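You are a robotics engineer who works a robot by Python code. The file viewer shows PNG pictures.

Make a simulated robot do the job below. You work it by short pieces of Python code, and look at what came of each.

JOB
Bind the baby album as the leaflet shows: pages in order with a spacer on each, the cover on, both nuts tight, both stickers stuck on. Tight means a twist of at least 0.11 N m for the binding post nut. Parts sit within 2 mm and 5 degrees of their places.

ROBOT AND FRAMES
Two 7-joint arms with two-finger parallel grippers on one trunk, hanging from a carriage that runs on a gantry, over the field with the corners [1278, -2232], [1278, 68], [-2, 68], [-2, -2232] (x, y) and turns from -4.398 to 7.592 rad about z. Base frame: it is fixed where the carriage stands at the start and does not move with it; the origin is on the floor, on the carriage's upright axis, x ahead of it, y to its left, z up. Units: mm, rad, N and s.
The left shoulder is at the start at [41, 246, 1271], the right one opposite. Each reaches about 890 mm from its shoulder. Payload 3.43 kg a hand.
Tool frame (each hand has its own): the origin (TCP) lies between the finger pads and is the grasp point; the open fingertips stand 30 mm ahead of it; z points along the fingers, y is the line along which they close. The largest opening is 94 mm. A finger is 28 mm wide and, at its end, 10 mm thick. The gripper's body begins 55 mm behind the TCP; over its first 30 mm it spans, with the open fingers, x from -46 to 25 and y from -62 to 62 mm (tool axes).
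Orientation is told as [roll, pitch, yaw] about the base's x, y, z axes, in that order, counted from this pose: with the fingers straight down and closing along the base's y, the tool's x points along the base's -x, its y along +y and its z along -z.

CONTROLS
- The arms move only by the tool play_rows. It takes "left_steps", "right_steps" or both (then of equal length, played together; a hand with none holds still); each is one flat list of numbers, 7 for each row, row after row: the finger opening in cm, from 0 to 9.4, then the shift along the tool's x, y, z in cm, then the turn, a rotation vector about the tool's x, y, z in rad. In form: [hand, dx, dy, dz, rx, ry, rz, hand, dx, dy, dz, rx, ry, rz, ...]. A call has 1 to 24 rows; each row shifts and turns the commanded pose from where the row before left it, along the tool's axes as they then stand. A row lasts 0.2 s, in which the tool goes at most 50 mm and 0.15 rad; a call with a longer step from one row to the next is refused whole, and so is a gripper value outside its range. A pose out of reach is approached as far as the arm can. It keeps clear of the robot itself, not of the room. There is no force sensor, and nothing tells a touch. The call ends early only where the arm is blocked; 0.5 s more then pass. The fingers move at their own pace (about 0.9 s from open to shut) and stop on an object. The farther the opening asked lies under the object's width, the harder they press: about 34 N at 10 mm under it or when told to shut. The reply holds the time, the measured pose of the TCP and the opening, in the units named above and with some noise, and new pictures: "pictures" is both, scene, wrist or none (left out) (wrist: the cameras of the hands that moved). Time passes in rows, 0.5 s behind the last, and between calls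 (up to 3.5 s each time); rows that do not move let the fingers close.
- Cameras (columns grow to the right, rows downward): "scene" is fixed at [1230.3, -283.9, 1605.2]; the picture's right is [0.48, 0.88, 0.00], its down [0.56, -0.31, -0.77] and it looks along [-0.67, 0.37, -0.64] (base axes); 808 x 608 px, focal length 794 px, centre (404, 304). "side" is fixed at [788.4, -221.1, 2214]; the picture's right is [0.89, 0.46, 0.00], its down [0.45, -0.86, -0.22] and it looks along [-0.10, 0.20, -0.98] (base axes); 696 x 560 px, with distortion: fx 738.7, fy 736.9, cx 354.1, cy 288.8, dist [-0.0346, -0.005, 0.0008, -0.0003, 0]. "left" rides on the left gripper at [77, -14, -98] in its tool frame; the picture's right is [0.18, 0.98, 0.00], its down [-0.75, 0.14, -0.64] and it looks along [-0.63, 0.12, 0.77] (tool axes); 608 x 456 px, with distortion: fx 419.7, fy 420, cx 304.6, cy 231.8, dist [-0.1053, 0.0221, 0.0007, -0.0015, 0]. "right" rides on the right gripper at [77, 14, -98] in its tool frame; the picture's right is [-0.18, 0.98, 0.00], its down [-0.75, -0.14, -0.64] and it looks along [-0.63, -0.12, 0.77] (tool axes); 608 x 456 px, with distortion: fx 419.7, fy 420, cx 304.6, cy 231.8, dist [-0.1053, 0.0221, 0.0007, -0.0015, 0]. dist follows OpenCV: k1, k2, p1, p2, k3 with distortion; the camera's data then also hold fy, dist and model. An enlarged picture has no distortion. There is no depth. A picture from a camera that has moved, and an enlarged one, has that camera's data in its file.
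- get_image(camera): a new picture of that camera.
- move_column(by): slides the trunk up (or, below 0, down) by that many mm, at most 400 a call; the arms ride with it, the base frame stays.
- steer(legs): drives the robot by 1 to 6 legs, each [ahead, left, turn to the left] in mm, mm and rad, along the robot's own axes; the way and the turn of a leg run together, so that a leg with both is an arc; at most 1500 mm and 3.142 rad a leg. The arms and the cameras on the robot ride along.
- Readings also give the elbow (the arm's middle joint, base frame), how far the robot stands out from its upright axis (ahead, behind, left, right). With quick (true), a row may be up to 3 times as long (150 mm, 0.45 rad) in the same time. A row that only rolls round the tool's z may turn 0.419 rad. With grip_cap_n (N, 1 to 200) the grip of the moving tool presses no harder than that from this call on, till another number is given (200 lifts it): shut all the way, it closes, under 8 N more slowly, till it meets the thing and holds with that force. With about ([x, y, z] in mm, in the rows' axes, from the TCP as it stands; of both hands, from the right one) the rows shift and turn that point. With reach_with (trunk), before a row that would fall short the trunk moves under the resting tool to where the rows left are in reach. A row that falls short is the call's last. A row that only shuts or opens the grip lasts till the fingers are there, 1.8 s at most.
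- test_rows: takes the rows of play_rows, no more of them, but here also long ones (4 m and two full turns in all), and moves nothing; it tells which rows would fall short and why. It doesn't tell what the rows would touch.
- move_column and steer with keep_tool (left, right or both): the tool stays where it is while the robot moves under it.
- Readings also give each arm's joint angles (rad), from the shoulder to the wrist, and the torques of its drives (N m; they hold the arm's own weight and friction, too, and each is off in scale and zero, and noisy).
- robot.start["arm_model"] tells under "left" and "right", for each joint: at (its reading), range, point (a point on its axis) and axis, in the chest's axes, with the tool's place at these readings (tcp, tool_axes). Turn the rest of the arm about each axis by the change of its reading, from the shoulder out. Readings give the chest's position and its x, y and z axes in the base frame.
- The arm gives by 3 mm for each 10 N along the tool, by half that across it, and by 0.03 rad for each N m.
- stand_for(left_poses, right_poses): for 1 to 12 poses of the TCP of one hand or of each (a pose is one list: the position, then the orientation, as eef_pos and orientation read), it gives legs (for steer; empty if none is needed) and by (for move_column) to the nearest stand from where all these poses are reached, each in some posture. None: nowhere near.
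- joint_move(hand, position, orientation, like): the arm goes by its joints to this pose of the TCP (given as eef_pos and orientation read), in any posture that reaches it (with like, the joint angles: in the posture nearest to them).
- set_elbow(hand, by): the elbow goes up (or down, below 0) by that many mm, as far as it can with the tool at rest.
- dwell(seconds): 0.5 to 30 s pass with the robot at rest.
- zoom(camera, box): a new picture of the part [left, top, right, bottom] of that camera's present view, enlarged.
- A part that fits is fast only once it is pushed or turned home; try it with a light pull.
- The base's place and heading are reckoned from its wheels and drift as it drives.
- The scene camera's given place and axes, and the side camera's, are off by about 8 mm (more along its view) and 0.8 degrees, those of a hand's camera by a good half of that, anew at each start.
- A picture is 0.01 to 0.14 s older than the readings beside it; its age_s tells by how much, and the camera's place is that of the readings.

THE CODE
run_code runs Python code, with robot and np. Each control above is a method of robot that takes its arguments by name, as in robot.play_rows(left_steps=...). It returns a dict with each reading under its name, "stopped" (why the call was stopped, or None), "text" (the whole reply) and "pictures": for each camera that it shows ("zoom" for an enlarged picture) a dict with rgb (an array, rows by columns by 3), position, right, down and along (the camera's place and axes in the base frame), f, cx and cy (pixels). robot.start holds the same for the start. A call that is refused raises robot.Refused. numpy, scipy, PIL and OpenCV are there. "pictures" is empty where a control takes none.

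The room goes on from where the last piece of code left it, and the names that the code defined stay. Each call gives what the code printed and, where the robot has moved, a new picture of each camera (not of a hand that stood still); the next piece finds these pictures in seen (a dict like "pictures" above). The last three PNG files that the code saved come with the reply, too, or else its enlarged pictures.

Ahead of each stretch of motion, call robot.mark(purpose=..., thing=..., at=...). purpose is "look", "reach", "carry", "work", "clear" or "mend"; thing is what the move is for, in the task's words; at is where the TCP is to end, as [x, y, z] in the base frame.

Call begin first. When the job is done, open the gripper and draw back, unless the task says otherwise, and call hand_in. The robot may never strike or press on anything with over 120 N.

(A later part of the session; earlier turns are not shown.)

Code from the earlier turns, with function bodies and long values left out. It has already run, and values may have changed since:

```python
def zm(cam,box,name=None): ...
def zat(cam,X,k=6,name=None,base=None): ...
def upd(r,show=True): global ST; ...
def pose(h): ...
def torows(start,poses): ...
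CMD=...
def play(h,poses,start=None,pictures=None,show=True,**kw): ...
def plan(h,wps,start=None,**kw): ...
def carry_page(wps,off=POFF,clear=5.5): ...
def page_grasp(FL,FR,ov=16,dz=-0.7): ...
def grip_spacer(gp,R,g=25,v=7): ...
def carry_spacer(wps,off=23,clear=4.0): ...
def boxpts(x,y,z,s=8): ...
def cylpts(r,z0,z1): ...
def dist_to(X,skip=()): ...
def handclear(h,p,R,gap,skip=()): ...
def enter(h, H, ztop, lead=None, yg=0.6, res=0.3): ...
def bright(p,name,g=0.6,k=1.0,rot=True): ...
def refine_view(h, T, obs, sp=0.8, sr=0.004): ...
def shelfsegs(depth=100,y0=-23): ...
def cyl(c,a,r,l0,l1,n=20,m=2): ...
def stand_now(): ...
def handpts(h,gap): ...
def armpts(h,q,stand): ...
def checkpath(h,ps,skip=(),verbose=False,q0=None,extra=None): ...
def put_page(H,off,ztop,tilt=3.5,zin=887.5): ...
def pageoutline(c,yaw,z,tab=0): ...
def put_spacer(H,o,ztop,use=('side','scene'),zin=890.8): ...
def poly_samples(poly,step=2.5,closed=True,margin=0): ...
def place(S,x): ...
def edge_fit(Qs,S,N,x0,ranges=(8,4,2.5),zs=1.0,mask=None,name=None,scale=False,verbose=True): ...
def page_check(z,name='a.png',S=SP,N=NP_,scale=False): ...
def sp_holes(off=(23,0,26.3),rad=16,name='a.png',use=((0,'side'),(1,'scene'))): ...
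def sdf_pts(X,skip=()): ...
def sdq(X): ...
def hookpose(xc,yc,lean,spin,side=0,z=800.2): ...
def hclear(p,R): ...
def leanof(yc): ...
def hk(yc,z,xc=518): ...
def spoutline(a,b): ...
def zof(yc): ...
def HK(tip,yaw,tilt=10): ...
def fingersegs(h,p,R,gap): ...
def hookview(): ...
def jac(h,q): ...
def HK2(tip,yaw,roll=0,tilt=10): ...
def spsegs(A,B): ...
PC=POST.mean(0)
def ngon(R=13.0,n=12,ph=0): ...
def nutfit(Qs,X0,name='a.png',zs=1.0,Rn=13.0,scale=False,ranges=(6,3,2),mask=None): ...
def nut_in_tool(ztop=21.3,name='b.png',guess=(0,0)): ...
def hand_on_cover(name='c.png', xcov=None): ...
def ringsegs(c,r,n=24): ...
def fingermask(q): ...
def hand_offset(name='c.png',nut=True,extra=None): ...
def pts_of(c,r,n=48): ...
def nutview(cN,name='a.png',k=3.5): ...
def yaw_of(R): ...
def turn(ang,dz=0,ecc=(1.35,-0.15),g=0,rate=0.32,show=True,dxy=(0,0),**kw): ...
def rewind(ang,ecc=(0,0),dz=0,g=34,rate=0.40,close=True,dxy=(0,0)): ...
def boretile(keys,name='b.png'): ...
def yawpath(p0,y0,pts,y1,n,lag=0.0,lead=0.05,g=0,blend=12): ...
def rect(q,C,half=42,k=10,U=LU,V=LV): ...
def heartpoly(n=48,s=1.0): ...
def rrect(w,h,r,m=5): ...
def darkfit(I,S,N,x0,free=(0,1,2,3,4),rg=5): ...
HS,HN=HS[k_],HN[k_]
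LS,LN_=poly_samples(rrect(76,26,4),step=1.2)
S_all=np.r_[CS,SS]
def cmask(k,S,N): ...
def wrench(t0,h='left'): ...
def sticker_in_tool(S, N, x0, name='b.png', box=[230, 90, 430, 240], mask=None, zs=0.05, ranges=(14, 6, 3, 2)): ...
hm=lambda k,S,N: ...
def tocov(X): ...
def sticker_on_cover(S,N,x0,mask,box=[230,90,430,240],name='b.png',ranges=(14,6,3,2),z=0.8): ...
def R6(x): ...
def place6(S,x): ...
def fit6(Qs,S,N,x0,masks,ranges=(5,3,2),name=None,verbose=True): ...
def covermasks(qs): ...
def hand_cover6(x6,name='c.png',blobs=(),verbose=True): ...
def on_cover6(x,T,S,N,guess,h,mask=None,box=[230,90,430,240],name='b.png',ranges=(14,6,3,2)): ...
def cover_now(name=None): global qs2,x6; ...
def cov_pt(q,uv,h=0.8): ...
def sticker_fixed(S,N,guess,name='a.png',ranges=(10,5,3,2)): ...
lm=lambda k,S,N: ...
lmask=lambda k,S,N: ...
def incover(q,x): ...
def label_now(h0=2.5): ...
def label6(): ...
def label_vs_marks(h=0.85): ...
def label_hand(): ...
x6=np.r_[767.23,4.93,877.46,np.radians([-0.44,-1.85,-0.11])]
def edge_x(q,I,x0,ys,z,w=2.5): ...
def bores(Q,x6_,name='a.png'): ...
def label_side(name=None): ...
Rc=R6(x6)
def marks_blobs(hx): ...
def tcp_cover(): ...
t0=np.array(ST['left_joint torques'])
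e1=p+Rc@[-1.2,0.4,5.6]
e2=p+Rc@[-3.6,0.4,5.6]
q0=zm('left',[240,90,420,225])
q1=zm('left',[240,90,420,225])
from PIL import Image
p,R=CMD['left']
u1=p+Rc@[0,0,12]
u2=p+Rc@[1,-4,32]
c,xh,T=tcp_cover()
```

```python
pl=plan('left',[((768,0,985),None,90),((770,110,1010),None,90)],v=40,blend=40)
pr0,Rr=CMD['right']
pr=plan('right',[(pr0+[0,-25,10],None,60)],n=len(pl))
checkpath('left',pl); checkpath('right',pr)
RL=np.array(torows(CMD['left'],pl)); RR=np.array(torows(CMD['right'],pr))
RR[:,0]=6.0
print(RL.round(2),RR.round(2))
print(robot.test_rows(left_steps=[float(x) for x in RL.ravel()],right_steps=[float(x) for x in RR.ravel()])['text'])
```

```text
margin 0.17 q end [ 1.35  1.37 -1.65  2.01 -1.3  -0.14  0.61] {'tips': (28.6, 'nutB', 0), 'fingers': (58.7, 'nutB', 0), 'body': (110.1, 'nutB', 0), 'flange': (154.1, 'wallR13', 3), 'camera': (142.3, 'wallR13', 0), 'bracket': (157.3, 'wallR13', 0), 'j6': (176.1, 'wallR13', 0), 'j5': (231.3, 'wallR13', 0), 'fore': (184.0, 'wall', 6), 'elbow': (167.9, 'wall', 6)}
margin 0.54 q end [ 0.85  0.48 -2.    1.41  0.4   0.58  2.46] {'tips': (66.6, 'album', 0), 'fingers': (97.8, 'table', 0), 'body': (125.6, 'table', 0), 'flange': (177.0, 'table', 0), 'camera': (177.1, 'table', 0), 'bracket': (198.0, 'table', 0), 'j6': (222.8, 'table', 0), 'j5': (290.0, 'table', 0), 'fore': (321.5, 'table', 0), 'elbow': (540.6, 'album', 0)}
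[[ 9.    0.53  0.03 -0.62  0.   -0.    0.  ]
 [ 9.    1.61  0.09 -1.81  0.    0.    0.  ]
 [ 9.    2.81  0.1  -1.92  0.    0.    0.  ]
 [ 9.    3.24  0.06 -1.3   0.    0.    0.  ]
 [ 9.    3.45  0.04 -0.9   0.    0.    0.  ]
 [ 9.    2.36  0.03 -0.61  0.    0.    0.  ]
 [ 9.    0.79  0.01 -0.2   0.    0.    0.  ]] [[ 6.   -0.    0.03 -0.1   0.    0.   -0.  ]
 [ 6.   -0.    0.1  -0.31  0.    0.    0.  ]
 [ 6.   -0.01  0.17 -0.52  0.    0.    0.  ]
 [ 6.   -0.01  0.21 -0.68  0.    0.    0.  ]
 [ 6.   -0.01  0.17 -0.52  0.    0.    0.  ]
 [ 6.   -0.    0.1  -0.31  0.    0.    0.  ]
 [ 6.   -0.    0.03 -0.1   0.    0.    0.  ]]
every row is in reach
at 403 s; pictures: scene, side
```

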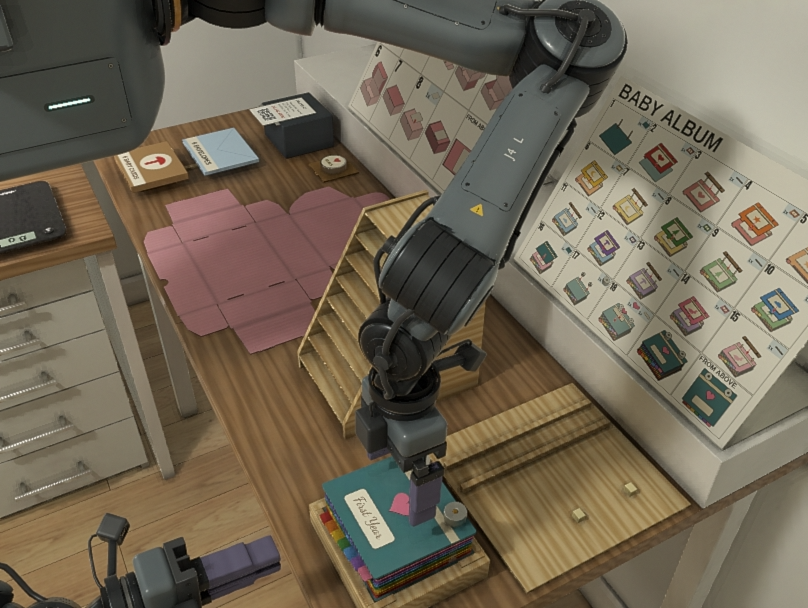

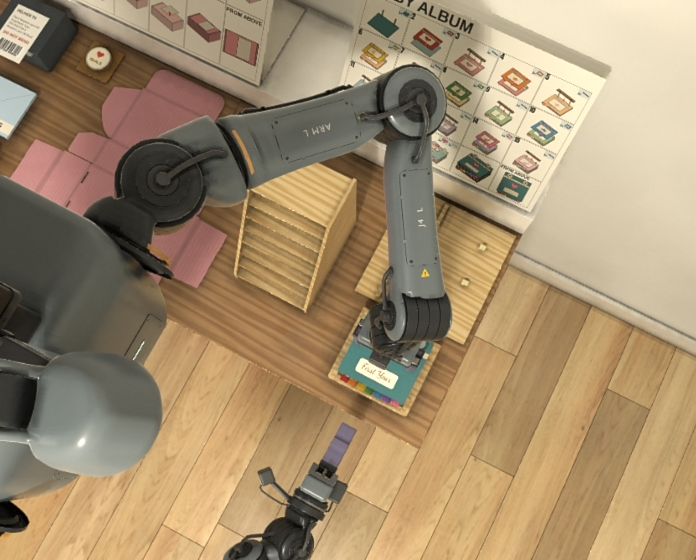

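```python
robot.mark(purpose='clear',thing='baby album',at=[770,110,1010])
r=upd(robot.play_rows(left_steps=[float(x) for x in RL.ravel()],right_steps=[float(x) for x in RR.ravel()],pictures='none'),False)
print(r['stopped'],pose('left')[0],pose('right')[0],ST['left_finger_gap'],ST['right_finger_gap'])
CMD['left']=pl[-1][:2];CMD['right']=pr[-1][:2]
xx=cover_now(); print(xx[:3],np.degrees(xx[3:]))
print(sticker_fixed(HS,HN,(0.8,-44.6),name='b.png'))
print(sticker_fixed(LS,LN_,(-1,-84),name='a.png'))
a=zat('scene',PC+[0,-45,-20],4)['rgb']; b=zat('side',PC+[0,-50,-12],5)['rgb']
print(a.shape,b.shape)
h=min(a.shape[0],b.shape[0])
Image.fromarray(np.concatenate([a[:h],b[:h]],1)).save('d.png')
```

```text
None [ 769.7  111.6 1010.5] [ 765.7 -240.   904. ] 89.7 59.4
  fit6 [767.18   6.34 877.47] yaw,pitch,roll [-0.44 -1.75 -0.11] [233, 307] 0.25
[767.18   6.34 877.47] [-0.44 -1.75 -0.11]
  fit [  0.94 -44.29   1.16] yaw 0.18 scale [1.0, 1.0] n [90, 90] med res 0.24
[  0.94 -44.29   1.16   0.     1.     1.  ]
  fit [ -1.11 -84.29   1.26] yaw 0.11 scale [1.0, 1.0] n [163, 164] med res 0.25
[ -1.11 -84.29   1.26   0.     1.     1.  ]
(608, 808, 3) (562, 696, 3)
at 405 s; pictures: scene, right, left, side, b.png, a.png, d.png
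```

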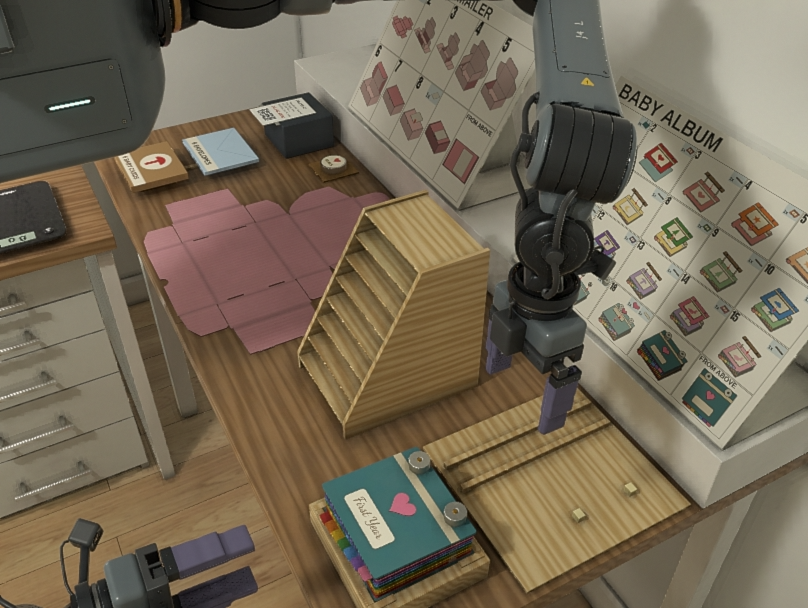

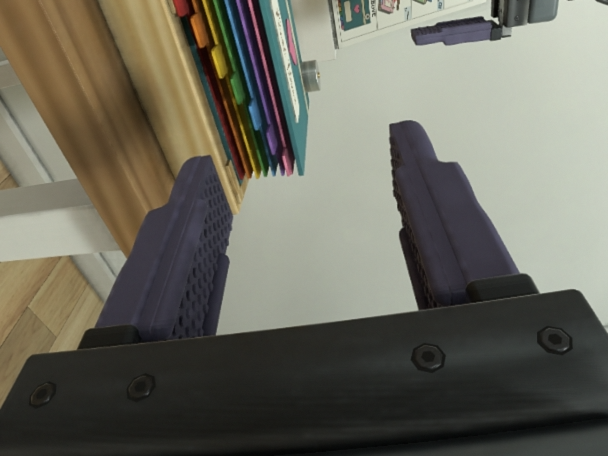

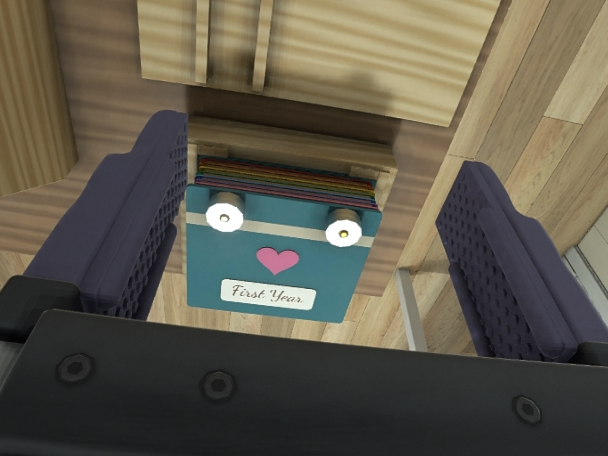

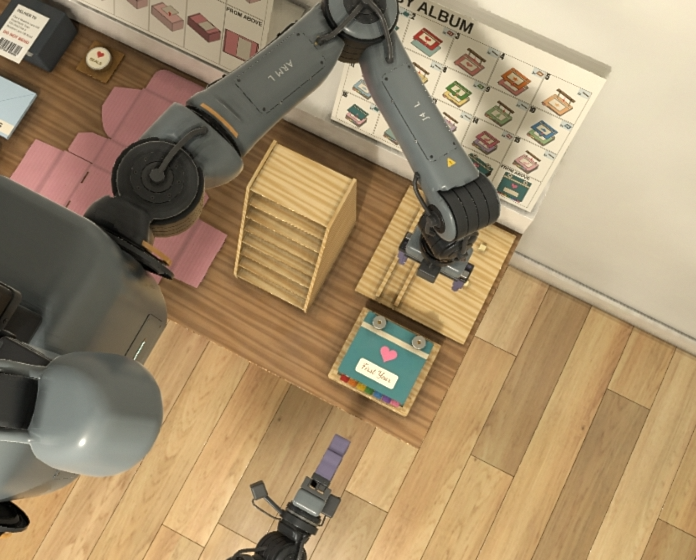

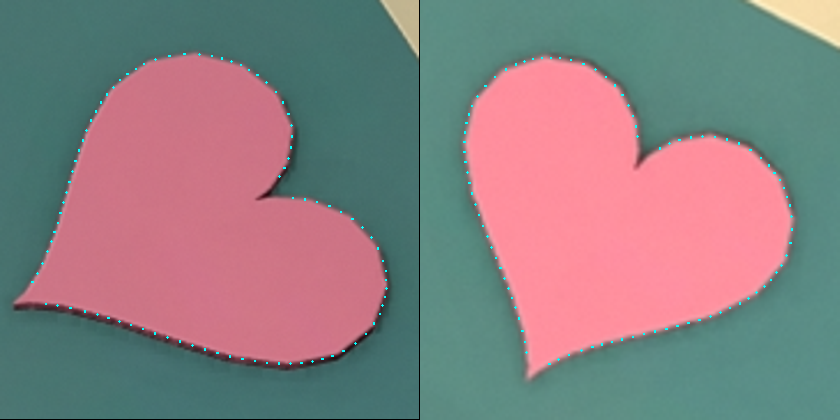

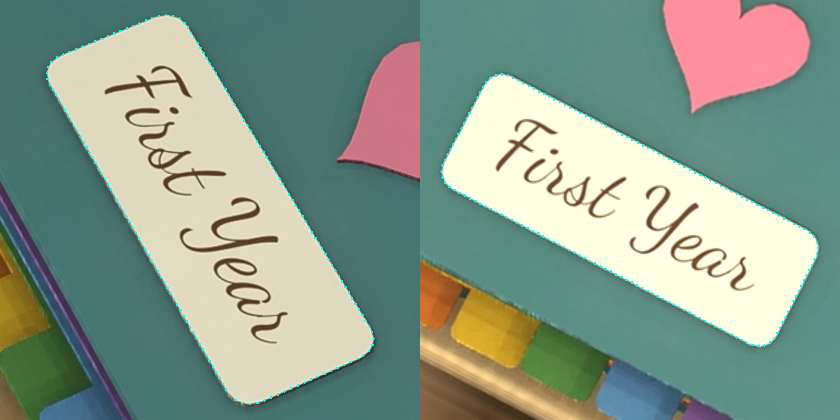

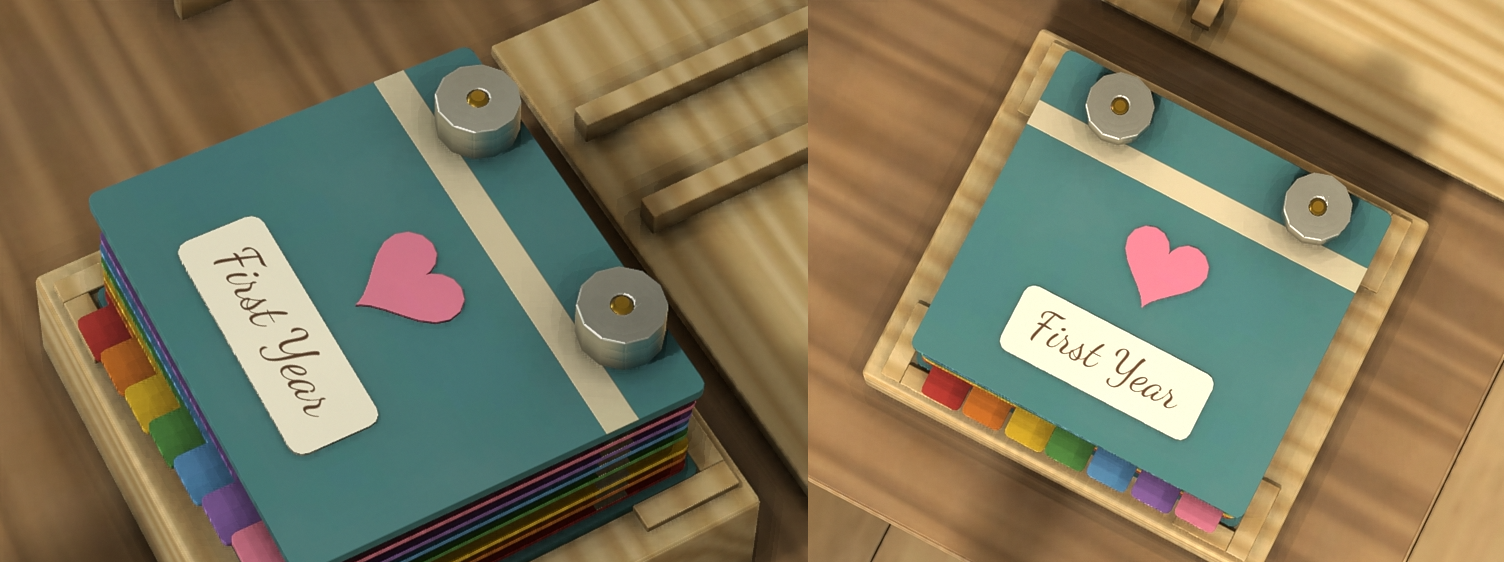

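```python
print('PC',PC)
print('outline',S_all.min(0),S_all.max(0))
cen=place6(np.array([[0,0.],[0,(S_all[:,1].min()+S_all[:,1].max())/2]]),x6); print(cen)
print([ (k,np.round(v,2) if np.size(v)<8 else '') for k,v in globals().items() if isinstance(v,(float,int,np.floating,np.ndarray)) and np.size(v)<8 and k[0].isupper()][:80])
a=robot.zoom(camera='scene',box=[665,355,755,445])['pictures']['zoom']['rgb']; Image.fromarray(a).save('a.png')
b=robot.zoom(camera='right',box=[150,0,340,200])['pictures']['zoom']['rgb']; Image.fromarray(b).save('b.png')
c_=robot.zoom(camera='left',box=[170,130,410,270])['pictures']['zoom']['rgb']; Image.fromarray(c_).save('c.png')
```

```text
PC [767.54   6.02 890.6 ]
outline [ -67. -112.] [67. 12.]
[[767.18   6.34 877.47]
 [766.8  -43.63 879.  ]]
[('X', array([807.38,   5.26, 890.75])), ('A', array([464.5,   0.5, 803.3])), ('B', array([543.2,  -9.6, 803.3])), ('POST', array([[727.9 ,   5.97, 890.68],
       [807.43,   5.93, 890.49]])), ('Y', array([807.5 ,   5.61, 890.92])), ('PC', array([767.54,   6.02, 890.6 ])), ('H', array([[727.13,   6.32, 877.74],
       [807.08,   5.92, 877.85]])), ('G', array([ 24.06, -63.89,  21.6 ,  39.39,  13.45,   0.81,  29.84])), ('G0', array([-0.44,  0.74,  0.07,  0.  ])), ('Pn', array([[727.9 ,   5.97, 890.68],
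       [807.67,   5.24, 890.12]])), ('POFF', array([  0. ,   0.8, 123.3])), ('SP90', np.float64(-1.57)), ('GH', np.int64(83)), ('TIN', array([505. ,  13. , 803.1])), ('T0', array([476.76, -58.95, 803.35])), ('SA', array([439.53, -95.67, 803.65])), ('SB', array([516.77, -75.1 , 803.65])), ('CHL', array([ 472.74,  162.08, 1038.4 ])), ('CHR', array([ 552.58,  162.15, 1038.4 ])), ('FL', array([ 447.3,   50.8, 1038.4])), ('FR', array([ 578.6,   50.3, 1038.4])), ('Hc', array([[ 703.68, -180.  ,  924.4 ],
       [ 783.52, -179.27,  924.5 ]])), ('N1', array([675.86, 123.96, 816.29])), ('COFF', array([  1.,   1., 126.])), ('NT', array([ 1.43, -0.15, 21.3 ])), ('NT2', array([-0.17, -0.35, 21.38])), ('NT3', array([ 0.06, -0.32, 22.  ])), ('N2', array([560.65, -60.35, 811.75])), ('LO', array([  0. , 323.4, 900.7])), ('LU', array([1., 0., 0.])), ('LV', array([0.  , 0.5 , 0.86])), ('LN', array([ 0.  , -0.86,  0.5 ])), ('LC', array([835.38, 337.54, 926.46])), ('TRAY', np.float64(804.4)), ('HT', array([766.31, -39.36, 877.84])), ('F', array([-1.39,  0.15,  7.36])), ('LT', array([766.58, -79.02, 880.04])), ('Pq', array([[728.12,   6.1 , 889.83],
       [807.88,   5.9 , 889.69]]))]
at 405 s; pictures: a.png, b.png, c.png
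```

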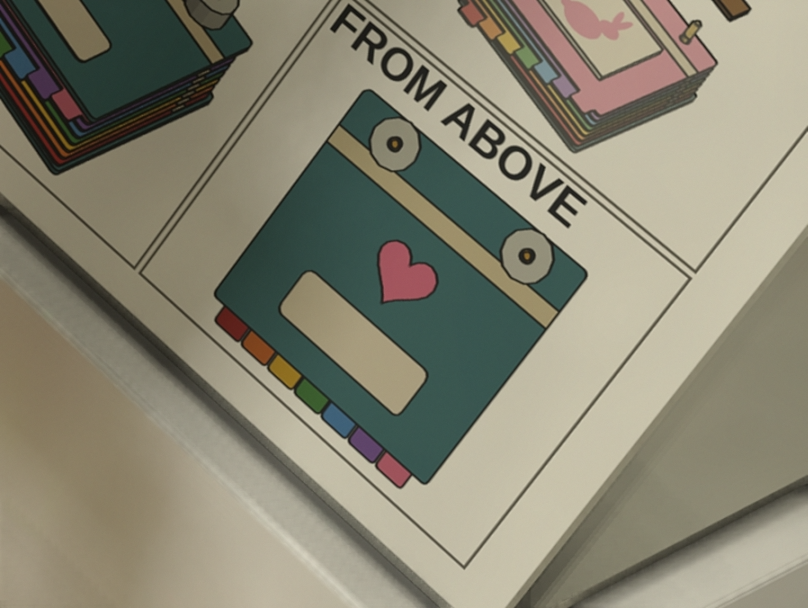

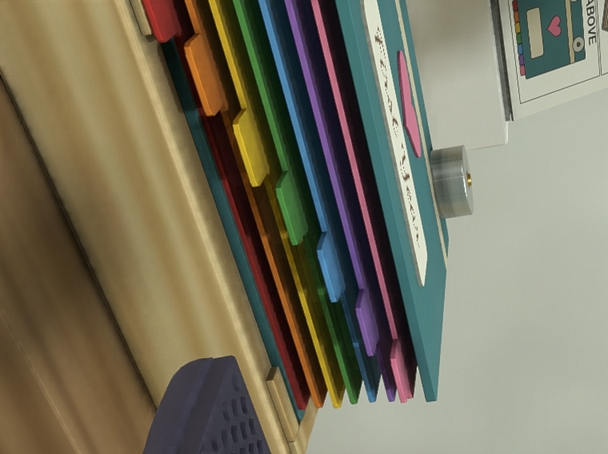

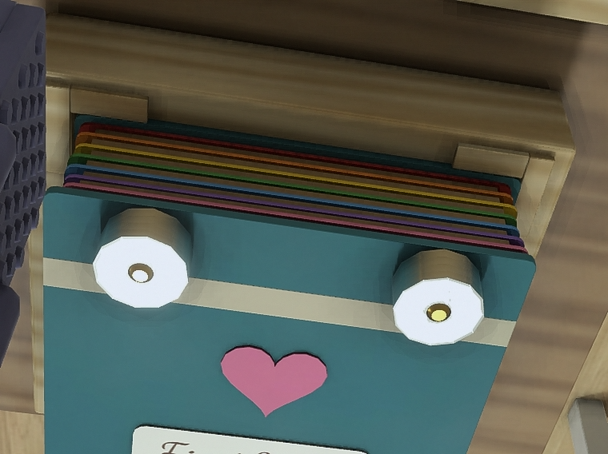

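Request:
hand_in()

```text
Handed in.
```

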